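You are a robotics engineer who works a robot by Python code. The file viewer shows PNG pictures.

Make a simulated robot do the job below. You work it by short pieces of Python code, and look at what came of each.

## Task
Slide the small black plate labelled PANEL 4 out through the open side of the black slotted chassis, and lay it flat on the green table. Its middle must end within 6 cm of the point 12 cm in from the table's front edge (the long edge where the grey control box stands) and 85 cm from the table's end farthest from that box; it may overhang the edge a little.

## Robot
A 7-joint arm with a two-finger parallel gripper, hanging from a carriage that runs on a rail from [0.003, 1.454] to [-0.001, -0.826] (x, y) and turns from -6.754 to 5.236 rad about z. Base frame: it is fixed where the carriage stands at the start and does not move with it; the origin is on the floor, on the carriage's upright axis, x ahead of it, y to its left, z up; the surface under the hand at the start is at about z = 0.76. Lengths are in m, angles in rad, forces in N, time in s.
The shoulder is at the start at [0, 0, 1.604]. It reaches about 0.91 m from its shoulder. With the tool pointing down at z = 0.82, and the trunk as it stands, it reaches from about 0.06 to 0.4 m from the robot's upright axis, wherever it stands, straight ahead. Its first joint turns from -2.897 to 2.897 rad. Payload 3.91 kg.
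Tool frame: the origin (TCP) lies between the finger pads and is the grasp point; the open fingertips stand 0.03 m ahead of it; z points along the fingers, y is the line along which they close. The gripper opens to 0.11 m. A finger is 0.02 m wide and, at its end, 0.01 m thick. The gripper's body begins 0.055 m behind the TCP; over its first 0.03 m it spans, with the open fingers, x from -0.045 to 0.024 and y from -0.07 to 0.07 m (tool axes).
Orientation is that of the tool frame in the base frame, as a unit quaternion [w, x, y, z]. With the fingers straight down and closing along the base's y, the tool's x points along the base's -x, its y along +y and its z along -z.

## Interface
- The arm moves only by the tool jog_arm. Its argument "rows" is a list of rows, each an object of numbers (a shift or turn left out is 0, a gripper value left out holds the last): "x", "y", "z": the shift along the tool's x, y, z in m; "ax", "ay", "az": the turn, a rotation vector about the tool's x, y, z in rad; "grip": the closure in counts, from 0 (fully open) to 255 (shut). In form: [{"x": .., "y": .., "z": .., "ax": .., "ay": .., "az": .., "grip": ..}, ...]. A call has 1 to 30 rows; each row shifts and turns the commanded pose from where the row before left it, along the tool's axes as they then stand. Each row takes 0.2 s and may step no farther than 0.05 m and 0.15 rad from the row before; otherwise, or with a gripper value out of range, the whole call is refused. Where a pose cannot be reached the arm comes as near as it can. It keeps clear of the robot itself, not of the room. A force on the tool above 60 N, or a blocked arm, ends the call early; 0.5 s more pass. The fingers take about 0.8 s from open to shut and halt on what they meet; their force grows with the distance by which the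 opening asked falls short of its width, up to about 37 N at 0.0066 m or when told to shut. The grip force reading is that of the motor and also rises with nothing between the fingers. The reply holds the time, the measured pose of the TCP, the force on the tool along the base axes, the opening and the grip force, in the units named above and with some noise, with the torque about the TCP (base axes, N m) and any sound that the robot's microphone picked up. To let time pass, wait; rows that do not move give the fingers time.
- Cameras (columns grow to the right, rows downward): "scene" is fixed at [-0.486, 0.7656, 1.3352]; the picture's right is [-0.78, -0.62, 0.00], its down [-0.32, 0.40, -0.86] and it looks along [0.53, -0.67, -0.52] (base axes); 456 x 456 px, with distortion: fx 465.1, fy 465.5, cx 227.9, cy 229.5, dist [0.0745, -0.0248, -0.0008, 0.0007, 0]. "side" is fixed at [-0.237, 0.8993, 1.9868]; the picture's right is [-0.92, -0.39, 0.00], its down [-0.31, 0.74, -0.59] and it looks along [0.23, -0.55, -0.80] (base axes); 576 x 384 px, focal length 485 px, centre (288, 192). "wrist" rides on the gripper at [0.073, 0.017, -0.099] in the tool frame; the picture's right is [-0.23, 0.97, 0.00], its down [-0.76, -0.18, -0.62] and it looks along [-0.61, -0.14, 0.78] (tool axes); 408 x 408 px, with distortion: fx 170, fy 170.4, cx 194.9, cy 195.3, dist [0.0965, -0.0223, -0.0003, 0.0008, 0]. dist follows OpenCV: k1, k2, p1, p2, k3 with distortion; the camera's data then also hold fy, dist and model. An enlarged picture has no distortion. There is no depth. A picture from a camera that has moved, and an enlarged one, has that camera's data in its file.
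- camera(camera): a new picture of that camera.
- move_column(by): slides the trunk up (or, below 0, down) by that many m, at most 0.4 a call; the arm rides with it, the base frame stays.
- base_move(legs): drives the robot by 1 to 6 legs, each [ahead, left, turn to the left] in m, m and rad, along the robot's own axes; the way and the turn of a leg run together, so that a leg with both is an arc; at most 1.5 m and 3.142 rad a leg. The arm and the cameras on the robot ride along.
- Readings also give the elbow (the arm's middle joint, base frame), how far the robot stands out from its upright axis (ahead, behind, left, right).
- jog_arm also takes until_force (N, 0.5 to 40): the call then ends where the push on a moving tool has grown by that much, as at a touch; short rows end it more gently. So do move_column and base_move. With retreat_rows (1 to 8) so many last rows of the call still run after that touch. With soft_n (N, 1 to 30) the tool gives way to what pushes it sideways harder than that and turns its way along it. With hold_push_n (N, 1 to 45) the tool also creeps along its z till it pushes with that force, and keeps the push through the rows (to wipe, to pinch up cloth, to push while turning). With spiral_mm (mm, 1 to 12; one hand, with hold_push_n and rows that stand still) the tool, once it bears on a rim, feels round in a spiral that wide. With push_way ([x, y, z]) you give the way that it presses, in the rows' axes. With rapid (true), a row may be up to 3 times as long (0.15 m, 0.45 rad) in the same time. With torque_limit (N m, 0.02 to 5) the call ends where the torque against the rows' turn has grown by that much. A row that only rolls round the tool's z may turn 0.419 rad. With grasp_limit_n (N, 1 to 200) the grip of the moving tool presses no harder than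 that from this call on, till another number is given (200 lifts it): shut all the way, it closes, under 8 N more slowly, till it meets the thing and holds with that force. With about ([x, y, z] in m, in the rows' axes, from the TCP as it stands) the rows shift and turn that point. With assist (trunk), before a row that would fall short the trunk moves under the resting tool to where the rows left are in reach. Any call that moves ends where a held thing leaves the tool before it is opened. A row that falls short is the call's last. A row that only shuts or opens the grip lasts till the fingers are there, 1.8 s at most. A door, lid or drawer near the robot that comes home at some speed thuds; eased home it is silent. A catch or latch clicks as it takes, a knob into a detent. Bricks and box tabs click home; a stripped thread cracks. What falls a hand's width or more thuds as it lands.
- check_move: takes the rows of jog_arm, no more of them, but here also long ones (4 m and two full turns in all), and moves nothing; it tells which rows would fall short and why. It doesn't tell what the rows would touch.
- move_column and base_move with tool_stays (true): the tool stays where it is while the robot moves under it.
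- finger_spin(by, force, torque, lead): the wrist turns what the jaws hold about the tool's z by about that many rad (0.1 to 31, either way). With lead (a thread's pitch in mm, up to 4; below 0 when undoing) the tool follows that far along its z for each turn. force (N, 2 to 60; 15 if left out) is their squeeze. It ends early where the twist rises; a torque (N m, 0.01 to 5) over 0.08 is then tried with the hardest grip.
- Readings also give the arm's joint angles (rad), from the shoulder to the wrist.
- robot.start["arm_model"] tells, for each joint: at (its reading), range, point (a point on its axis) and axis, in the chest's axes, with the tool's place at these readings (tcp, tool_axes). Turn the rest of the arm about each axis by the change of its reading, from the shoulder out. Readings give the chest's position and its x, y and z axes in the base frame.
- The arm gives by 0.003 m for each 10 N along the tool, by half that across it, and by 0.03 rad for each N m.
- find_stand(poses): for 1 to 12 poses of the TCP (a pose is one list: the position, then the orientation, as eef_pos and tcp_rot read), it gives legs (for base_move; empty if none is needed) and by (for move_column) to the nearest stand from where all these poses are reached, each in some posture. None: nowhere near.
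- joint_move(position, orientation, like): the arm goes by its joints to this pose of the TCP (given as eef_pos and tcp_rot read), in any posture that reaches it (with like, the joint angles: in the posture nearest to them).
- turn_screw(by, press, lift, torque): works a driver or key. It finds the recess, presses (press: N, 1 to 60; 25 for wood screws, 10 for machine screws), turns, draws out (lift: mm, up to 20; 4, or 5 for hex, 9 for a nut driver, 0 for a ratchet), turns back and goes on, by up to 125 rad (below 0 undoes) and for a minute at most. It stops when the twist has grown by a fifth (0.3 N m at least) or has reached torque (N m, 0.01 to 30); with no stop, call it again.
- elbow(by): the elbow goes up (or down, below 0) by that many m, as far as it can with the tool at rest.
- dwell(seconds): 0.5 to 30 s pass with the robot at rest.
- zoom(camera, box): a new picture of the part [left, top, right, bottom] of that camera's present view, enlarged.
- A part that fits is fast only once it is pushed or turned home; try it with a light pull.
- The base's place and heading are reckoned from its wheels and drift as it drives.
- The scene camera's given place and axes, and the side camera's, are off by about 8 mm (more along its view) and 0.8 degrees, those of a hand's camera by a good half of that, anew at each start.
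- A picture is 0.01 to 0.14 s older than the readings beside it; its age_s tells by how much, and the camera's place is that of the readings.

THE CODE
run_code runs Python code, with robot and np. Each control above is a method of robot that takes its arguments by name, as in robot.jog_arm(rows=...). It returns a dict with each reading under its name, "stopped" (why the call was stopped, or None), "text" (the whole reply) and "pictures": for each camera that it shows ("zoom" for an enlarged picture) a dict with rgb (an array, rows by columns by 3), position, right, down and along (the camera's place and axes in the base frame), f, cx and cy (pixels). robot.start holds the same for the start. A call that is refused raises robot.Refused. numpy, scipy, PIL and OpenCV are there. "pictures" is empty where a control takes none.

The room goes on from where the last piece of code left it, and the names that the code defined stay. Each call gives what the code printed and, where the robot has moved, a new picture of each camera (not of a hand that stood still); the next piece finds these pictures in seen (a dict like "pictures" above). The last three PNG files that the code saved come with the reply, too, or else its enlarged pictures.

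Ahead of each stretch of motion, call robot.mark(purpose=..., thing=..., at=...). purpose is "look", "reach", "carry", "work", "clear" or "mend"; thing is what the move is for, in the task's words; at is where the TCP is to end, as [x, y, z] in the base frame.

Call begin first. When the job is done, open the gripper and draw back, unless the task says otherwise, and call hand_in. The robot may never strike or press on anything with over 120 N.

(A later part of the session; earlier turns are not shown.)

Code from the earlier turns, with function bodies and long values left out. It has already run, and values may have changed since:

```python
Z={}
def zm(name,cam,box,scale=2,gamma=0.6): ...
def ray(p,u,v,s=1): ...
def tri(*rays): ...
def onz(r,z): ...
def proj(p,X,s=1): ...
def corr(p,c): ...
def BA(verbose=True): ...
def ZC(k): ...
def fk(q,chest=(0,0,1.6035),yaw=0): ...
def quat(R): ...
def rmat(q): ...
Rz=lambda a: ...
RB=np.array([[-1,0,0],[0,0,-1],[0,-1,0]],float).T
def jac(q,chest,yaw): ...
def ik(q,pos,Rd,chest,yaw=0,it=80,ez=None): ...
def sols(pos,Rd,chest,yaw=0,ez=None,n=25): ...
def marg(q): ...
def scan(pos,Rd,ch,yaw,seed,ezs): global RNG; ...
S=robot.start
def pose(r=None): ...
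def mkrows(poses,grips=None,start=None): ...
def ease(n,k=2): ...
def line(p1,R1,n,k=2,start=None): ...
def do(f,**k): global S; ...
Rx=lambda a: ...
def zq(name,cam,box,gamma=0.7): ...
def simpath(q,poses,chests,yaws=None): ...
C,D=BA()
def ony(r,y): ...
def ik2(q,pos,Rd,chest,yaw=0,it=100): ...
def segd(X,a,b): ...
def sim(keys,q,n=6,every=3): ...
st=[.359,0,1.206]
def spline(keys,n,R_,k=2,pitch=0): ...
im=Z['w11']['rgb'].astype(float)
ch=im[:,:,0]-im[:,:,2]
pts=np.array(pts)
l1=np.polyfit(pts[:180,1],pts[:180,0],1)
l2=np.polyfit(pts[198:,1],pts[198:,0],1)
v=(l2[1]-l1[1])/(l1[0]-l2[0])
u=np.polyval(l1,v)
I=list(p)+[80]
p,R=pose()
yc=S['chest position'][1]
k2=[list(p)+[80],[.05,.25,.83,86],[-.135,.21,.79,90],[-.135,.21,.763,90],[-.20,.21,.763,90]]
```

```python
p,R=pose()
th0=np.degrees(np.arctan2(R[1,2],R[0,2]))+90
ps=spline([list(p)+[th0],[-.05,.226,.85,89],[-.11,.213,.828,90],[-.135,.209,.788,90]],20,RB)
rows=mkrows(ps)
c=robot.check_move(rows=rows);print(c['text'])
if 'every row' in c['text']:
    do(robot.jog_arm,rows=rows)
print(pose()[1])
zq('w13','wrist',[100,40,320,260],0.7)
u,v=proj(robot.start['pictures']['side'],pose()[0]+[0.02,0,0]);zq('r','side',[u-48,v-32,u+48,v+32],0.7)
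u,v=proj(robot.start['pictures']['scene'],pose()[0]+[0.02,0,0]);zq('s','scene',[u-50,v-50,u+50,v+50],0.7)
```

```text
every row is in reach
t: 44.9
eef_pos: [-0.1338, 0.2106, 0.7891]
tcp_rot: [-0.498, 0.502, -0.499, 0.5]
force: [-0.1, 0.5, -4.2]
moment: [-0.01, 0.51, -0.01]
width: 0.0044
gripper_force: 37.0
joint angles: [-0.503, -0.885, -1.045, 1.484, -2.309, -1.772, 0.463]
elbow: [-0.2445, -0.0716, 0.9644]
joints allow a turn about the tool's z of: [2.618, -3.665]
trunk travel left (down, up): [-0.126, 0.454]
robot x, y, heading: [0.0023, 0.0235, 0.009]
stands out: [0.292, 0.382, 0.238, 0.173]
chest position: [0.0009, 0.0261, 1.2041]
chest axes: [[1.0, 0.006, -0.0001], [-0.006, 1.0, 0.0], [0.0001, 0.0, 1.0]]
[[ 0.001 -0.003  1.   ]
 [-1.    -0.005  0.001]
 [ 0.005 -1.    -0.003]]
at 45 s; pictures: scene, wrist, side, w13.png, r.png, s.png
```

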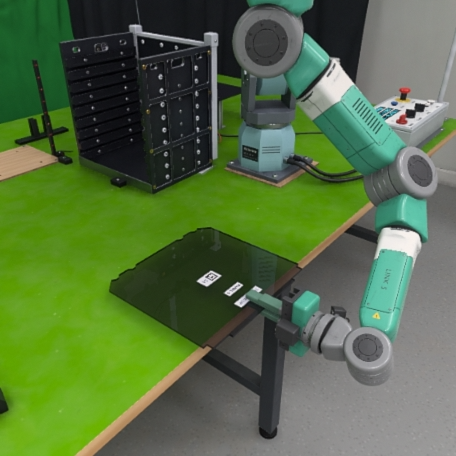

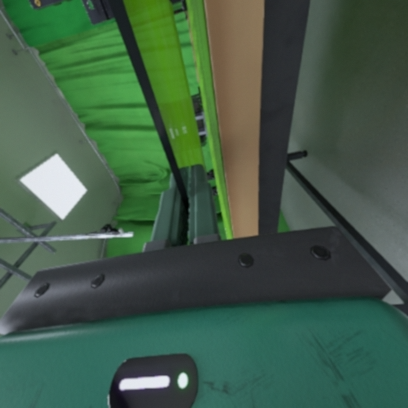

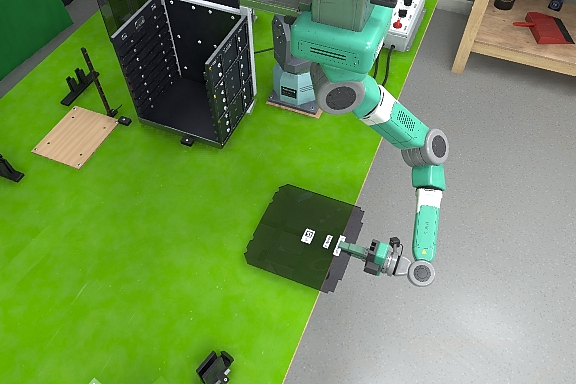

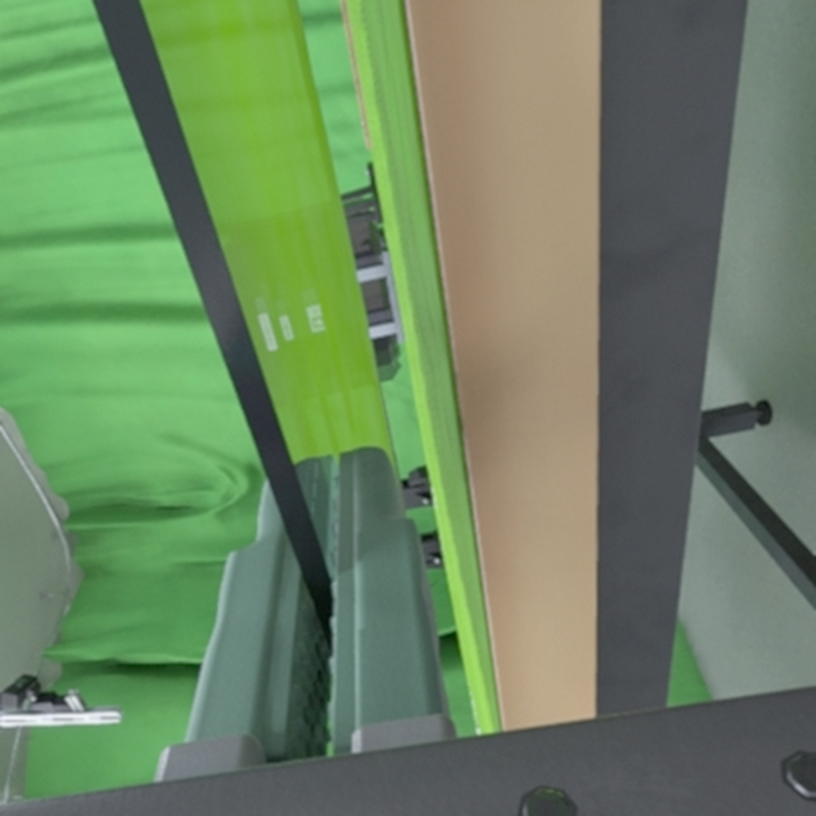

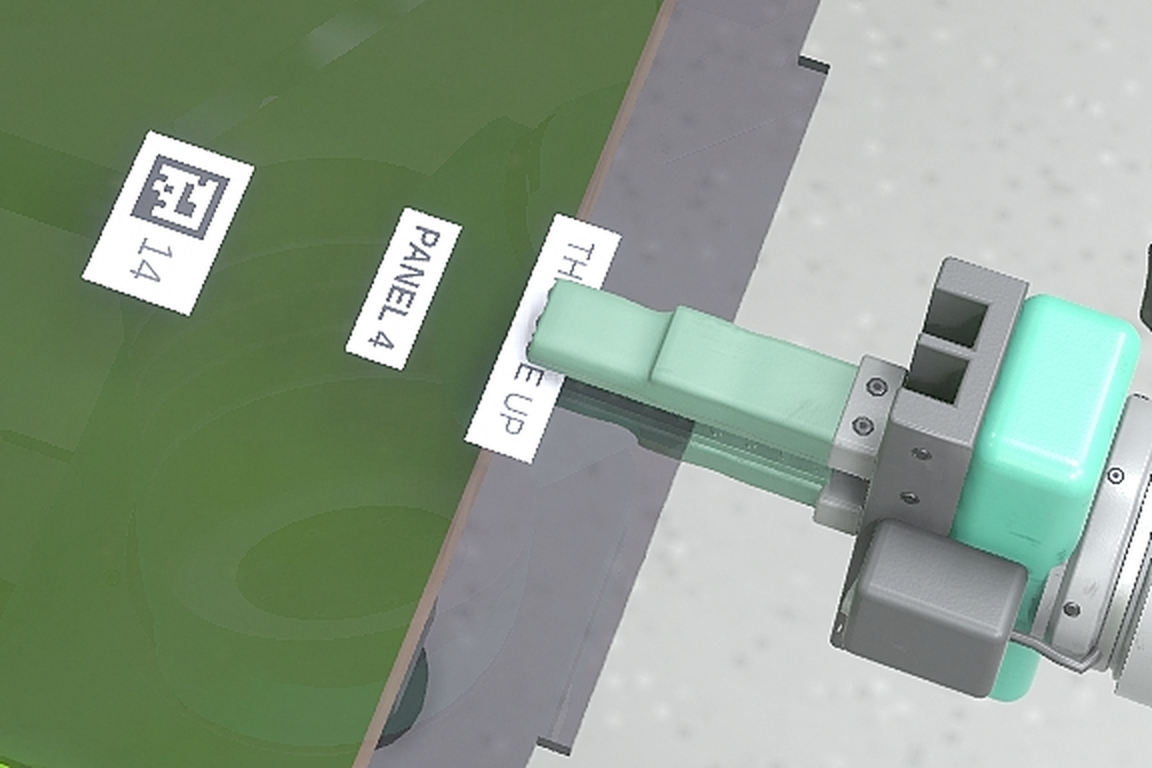

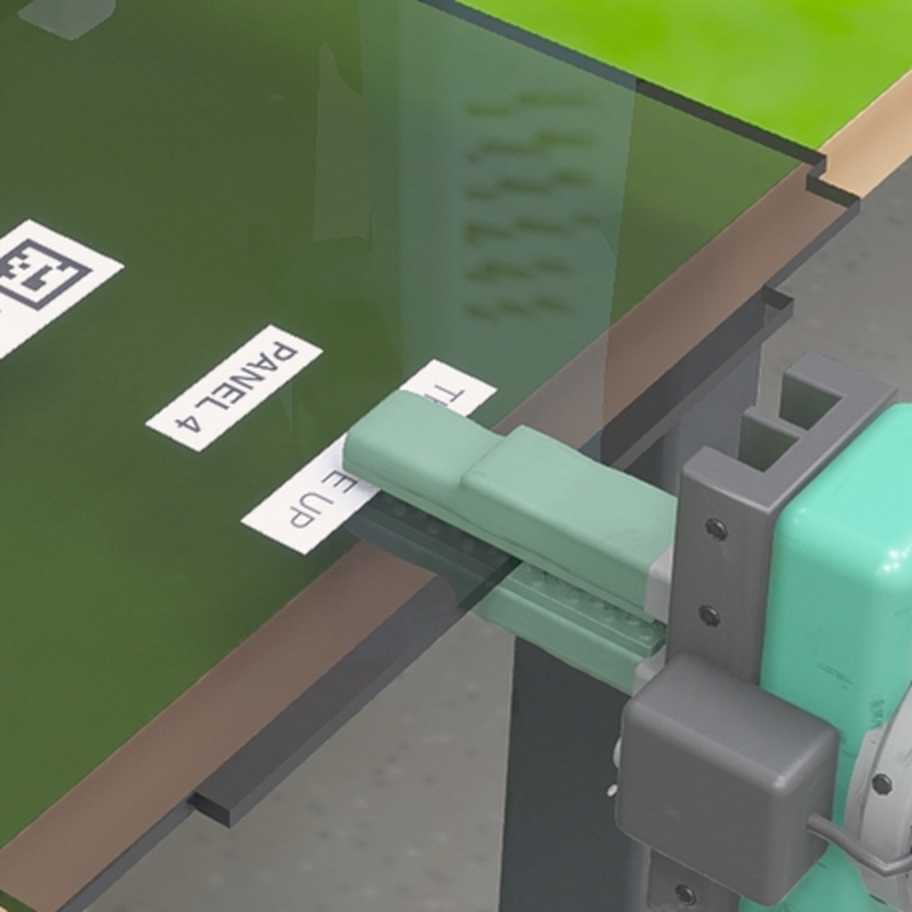

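```python
p,R=pose()
for n,(a,b) in {'tsu3':((557,213),(435,360)),'tsu4':((621,235),(497,389)),'tsu2':((464,441),(241,521)),'tsu1':((531,464),(305,554)),'tip':((527,358),(343,468)),'t4':((254,167),(124,266)),'t3':((150,130),(30,220))}.items():
    print(n,tri(ray(ZC('r'),*a,2),ray(ZC('s'),*b,2)))
def plane(k,a,b):
    o,d1=ray(ZC(k),*a,2);_,d2=ray(ZC(k),*b,2);n=np.cross(d1,d2);n/=np.linalg.norm(n);return n,n@o
pl=[plane('r',(664,0),(352,767)),plane('s',(911,70),(0,851)),plane('w13',(404,0),(501,730))]
for y in (0.1,0.21,0.3):
    for i,j in ((0,1),(0,2)):
        print(np.linalg.solve(np.array([pl[i][0],pl[j][0],[0,1,0]]),[pl[i][1],pl[j][1],y]),end=' ')
    print()
print('tip by readings',p+R@[0,0,0.03])
print('far leg foot',onz(ray(ZC('w13'),766,412,2),0.0))
def onx(r,x):
    o,d=r; return o+d*(x-o[0])/d[0]
print('plate far edge',onx(ray(ZC('w13'),298,0,2),0.135),onx(ray(ZC('w13'),378,385,2),0.135))
print('plate near edge bottom',onx(ray(ZC('w13'),137,0,2),-0.146),onx(ray(ZC('w13'),290,455,2),-0.146))
```

```text
tsu3 (array([-0.0992,  0.1808,  0.7893]), np.float64(0.00016670048841555717))
tsu4 (array([-0.1154,  0.1812,  0.7899]), np.float64(0.00011968361694240538))
tsu2 (array([-0.0992,  0.2475,  0.7894]), np.float64(0.00038560123332446273))
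tsu1 (array([-0.1156,  0.2478,  0.79  ]), np.float64(0.00021130303859620596))
tip (array([-0.1055,  0.2214,  0.7896]), np.float64(6.565707370820362e-05))
t4 (array([-0.0276,  0.1961,  0.789 ]), np.float64(0.00015419502810235888))
t3 (array([-0.0006,  0.1956,  0.7886]), np.float64(0.00013613504960914357))
[-0.1002  0.1     0.757 ] [-0.1003  0.1     0.7578] 
[-0.0999  0.21    0.7571] [-0.1    0.21   0.758] 
[-0.0996  0.3     0.7572] [-0.0997  0.3     0.7581] 
tip by readings [-0.1038  0.2106  0.789 ]
far leg foot [1.1159 0.9673 0.    ]
plate far edge [0.135  0.1186 0.7833] [0.135  0.2913 0.7841]
plate near edge bottom [-0.146   0.1288  0.7856] [-0.146   0.178   0.7851]
at 45 s; pictures: none, as the robot has not moved
```

```python
p,R=pose()
dz=[0.008,0.016,0.021,0.023]+list(np.arange(0.024,0.0335,0.001))
do(robot.jog_arm,rows=mkrows([(p+[0,0,-d],R) for d in dz]),until_force=3)
zq('w14','wrist',[100,40,320,260],0.7)
u,v=proj(robot.start['pictures']['scene'],pose()[0]+[0.02,0,0]);zq('t','scene',[u-50,v-50,u+50,v+50],0.7)
```

```text
t: 47.7
eef_pos: [-0.1353, 0.2093, 0.7622]
tcp_rot: [0.501, -0.501, 0.499, -0.499]
force: [0.0, 0.9, -3.8]
moment: [0.13, 0.46, 0.01]
width: 0.0044
gripper_force: 37.1
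joint angles: [-0.473, -0.845, -1.044, 1.388, -2.281, -1.792, 0.527]
elbow: [-0.2412, -0.0611, 0.9519]
joints allow a turn about the tool's z of: [2.618, -3.84]
trunk travel left (down, up): [-0.126, 0.454]
robot x, y, heading: [0.0022, 0.0235, 0.009]
stands out: [0.292, 0.381, 0.238, 0.163]
chest position: [0.0009, 0.026, 1.2041]
chest axes: [[1.0, 0.006, 0.0], [-0.006, 1.0, 0.0], [0.0, 0.0, 1.0]]
stopped in row 10: the force on the tool changed by as much as was asked; the commanded pose now lies on the row's line, as far along as the tool got
at 48 s; pictures: scene, wrist, side, w14.png, t.png
```

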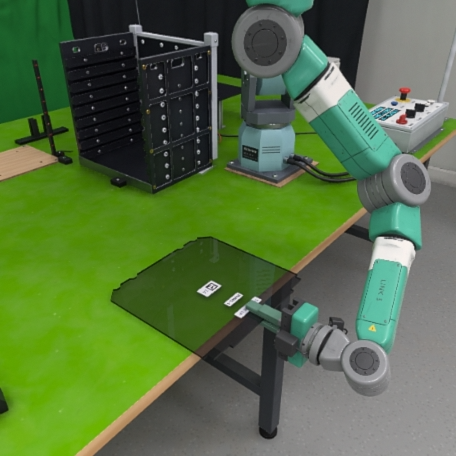

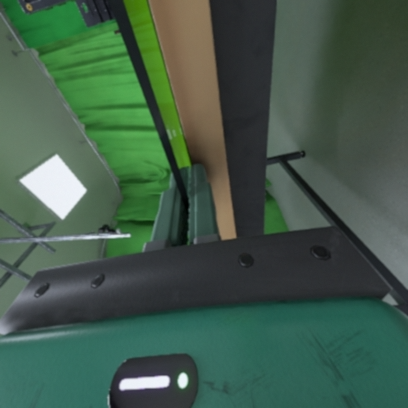

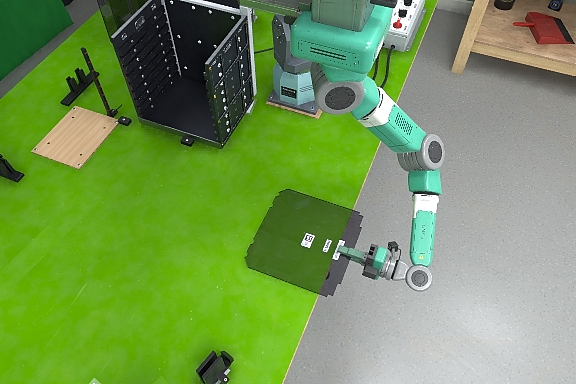

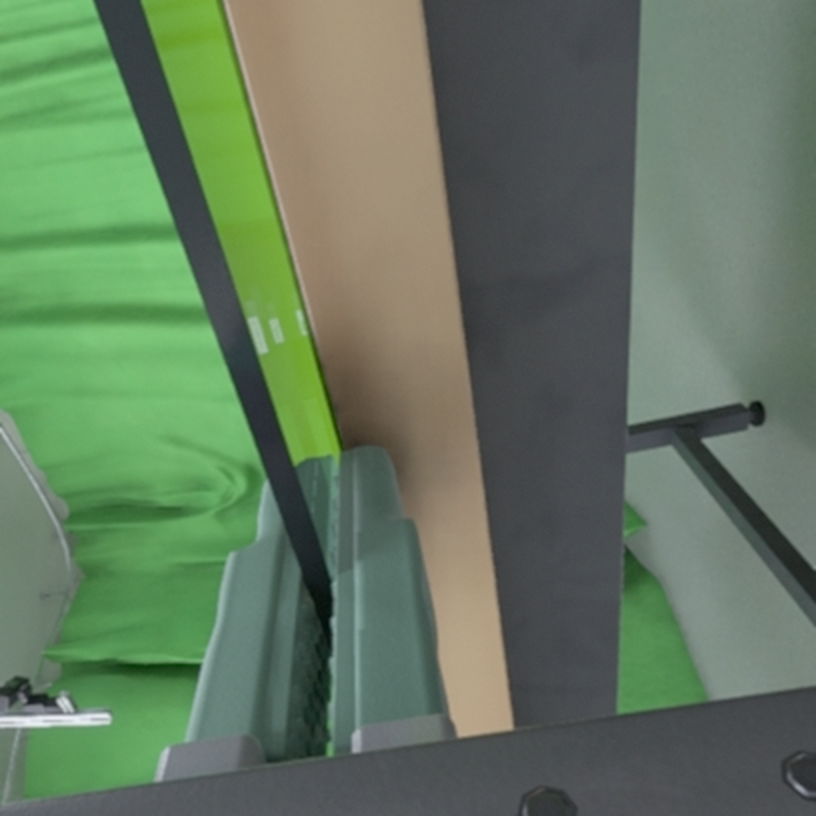

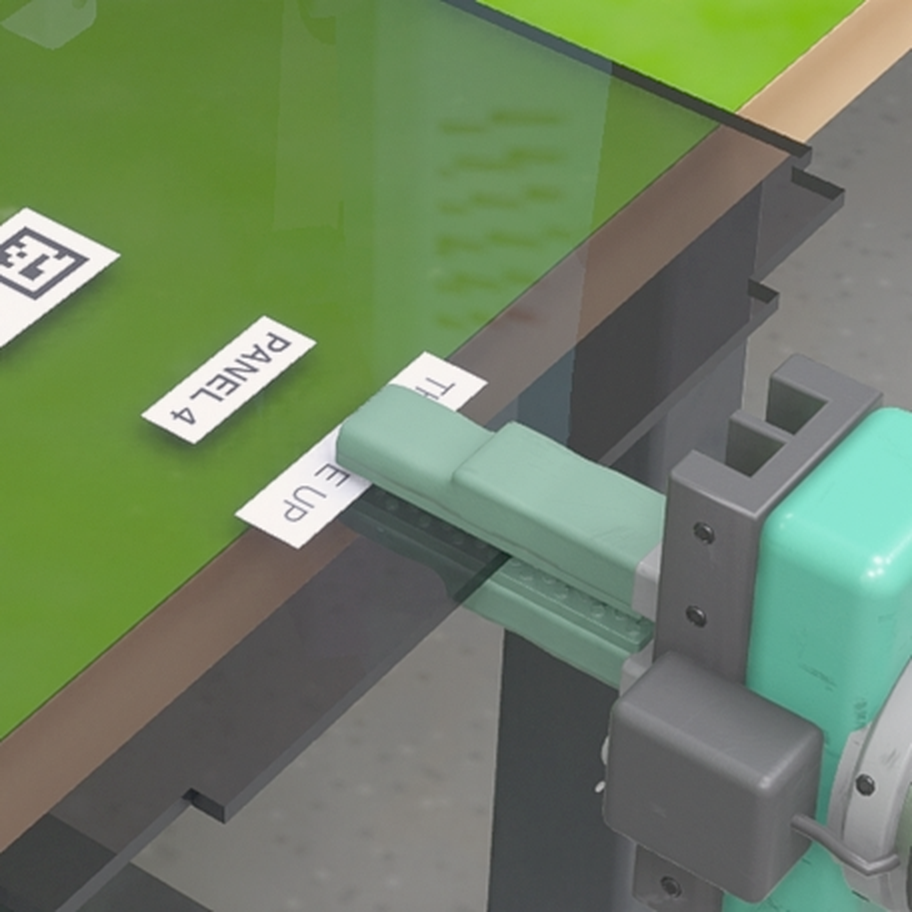

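```python
p,R=pose()
end=p+[-0.115,0,0]
rows=mkrows(line(end,R,6,1),[140,100,60,20,0,0])
c=robot.check_move(rows=rows);print(c['text'])
sim([list(p)+[90,.026,0,1.204],list(end)+[90,.026,0,1.204]],S['joint angles'])
if 'every row' in c['text']:
    robot.mark(purpose='clear',thing='plate labelled PANEL 4',at=[float(a) for a in end])
    do(robot.jog_arm,rows=[{'grip':180}]+rows)
u,v=proj(robot.start['pictures']['side'],[0,0.21,0.76]);zq('u','side',[u-105,v-70,u+105,v+70],0.7)
u,v=proj(robot.start['pictures']['scene'],[0,0.21,0.76]);zq('v','scene',[u-115,v-115,u+115,v+115],0.7)
zq('x','scene',[70,110,166,206],0.6)
```

```text
every row is in reach
[-0.19  0.21  0.76 90.    0.03  0.  ] [-0.36 -0.87 -1.14  1.19 -2.31 -1.91  0.6 ] e0.000 elb [-0.26 -0.04  0.96] ch0.319 arm0.158
[-0.25  0.21  0.76 90.    0.03  0.  ] [-0.18 -0.96 -1.13  0.92 -2.44 -2.01  0.76] e0.000 elb [-0.28  0.01  0.99] ch0.375 arm0.153
t: 50.2
eef_pos: [-0.2481, 0.2106, 0.7625]
tcp_rot: [-0.5, 0.5, -0.5, 0.5]
force: [-0.7, 0.5, -0.1]
moment: [0.01, -0.03, 0.0]
width: 0.1099
gripper_force: 0.1
joint angles: [-0.18, -0.955, -1.145, 0.932, -2.426, -2.009, 0.749]
elbow: [-0.2806, 0.0069, 0.9815]
joints allow a turn about the tool's z of: [2.269, -4.014]
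trunk travel left (down, up): [-0.126, 0.454]
robot x, y, heading: [0.0022, 0.0234, 0.009]
stands out: [0.292, 0.499, 0.242, 0.099]
chest position: [0.0002, 0.0265, 1.2018]
chest axes: [[1.0, 0.006, 0.0], [-0.006, 1.0, 0.0], [0.0, 0.0, 1.0]]
at 50 s; pictures: scene, wrist, side, u.png, v.png, x.png
```

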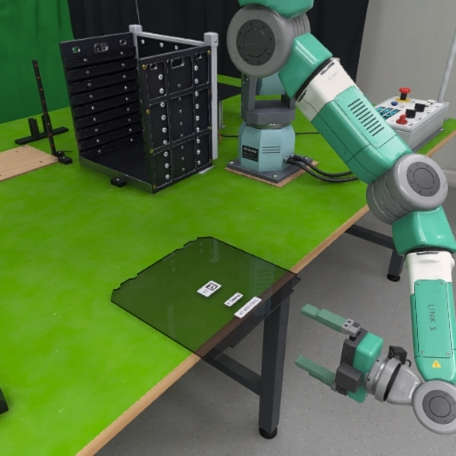

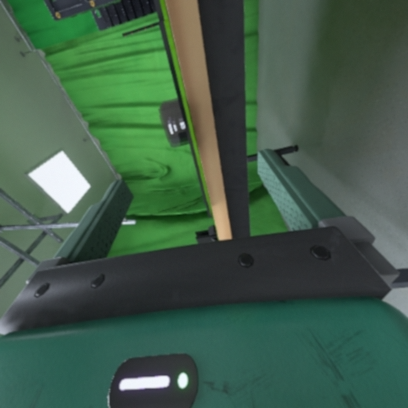

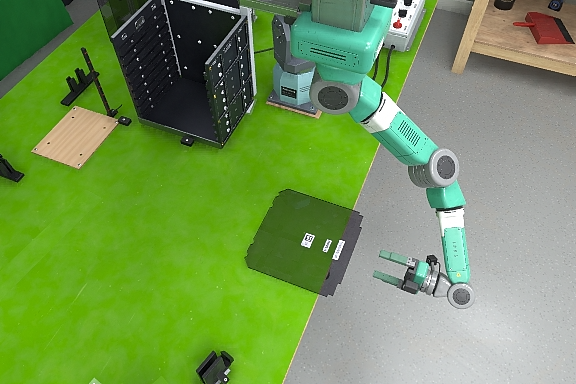

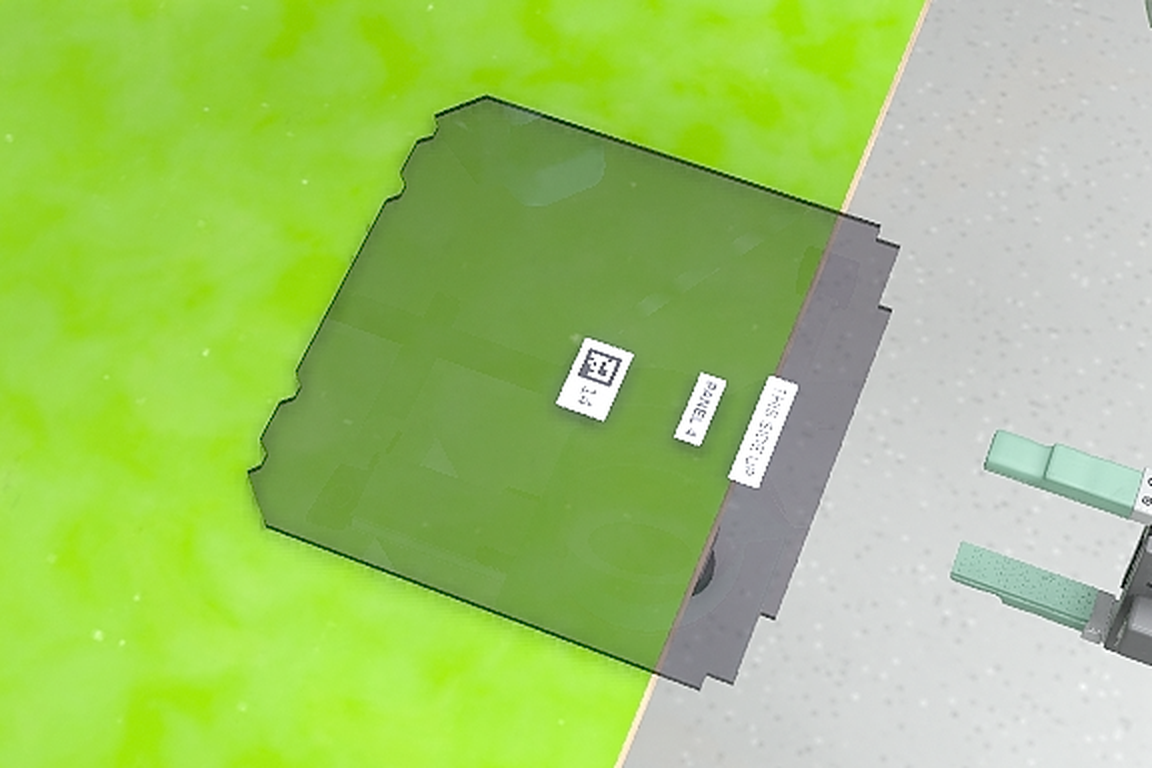

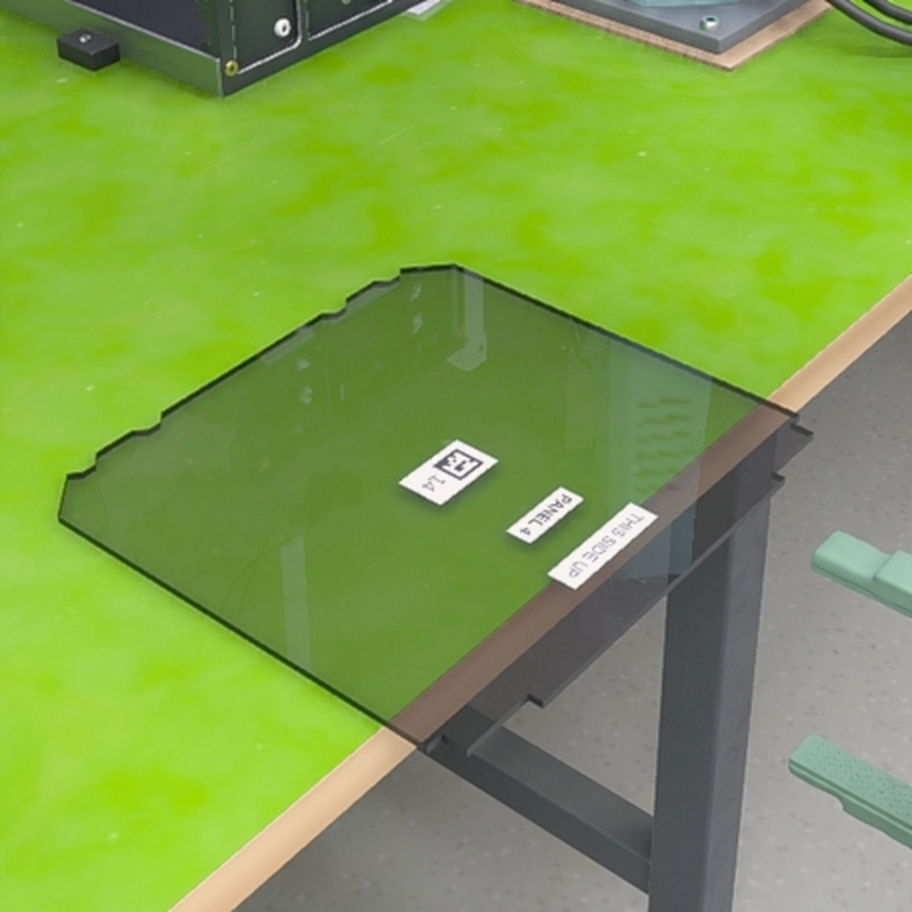

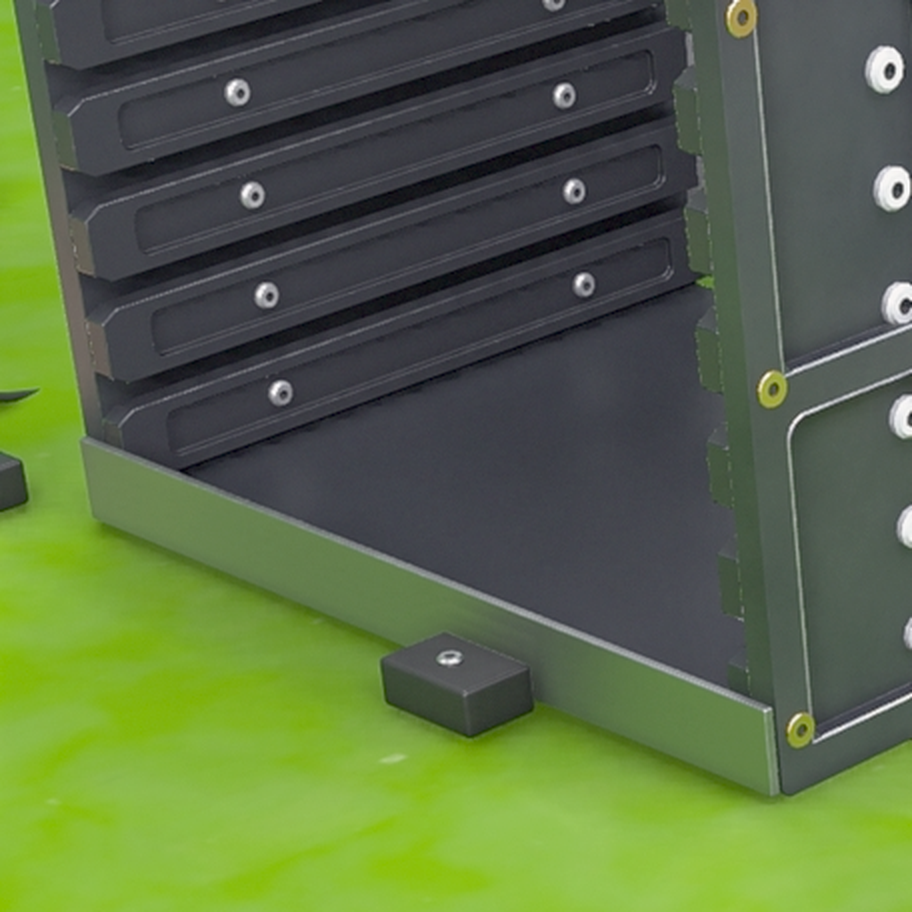

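```python
Q=np.array([tri(ray(ZC('u'),*a,2),ray(ZC('v'),*b,2))[0] for a,b in [((487,96),(456,264)),((881,225),(799,413)),((892,309),(784,477)),((774,616),(541,702)),((699,686),(424,746)),((265,524),(58,515)),((296,372),(162,414)),((386,200),(314,317))]])
print(Q);mid=(Q.min(0)+Q.max(0))/2;print(mid,'in from edge',mid[0]+0.100,'from end',1.061-mid[1],'miss',np.hypot(mid[0]-0.020,mid[1]-0.211),'overhang',-0.1-Q[:,0].min())
```

```text
[[ 0.111   0.065   0.7626]
 [-0.1246  0.0658  0.7639]
 [-0.1464  0.1157  0.7634]
 [-0.1453  0.311   0.762 ]
 [-0.1232  0.3613  0.7627]
 [ 0.1122  0.3612  0.7631]
 [ 0.1359  0.2728  0.7617]
 [ 0.1364  0.1557  0.7629]]
[-0.005   0.2131  0.7628] in from edge 0.09500929174621145 from end 0.8478636054070207 miss 0.02508185959778275 overhang 0.046356096889308696
at 50 s; pictures: none, as the robot has not moved
```

Request:
hand_in()

```text
Handed in.
```

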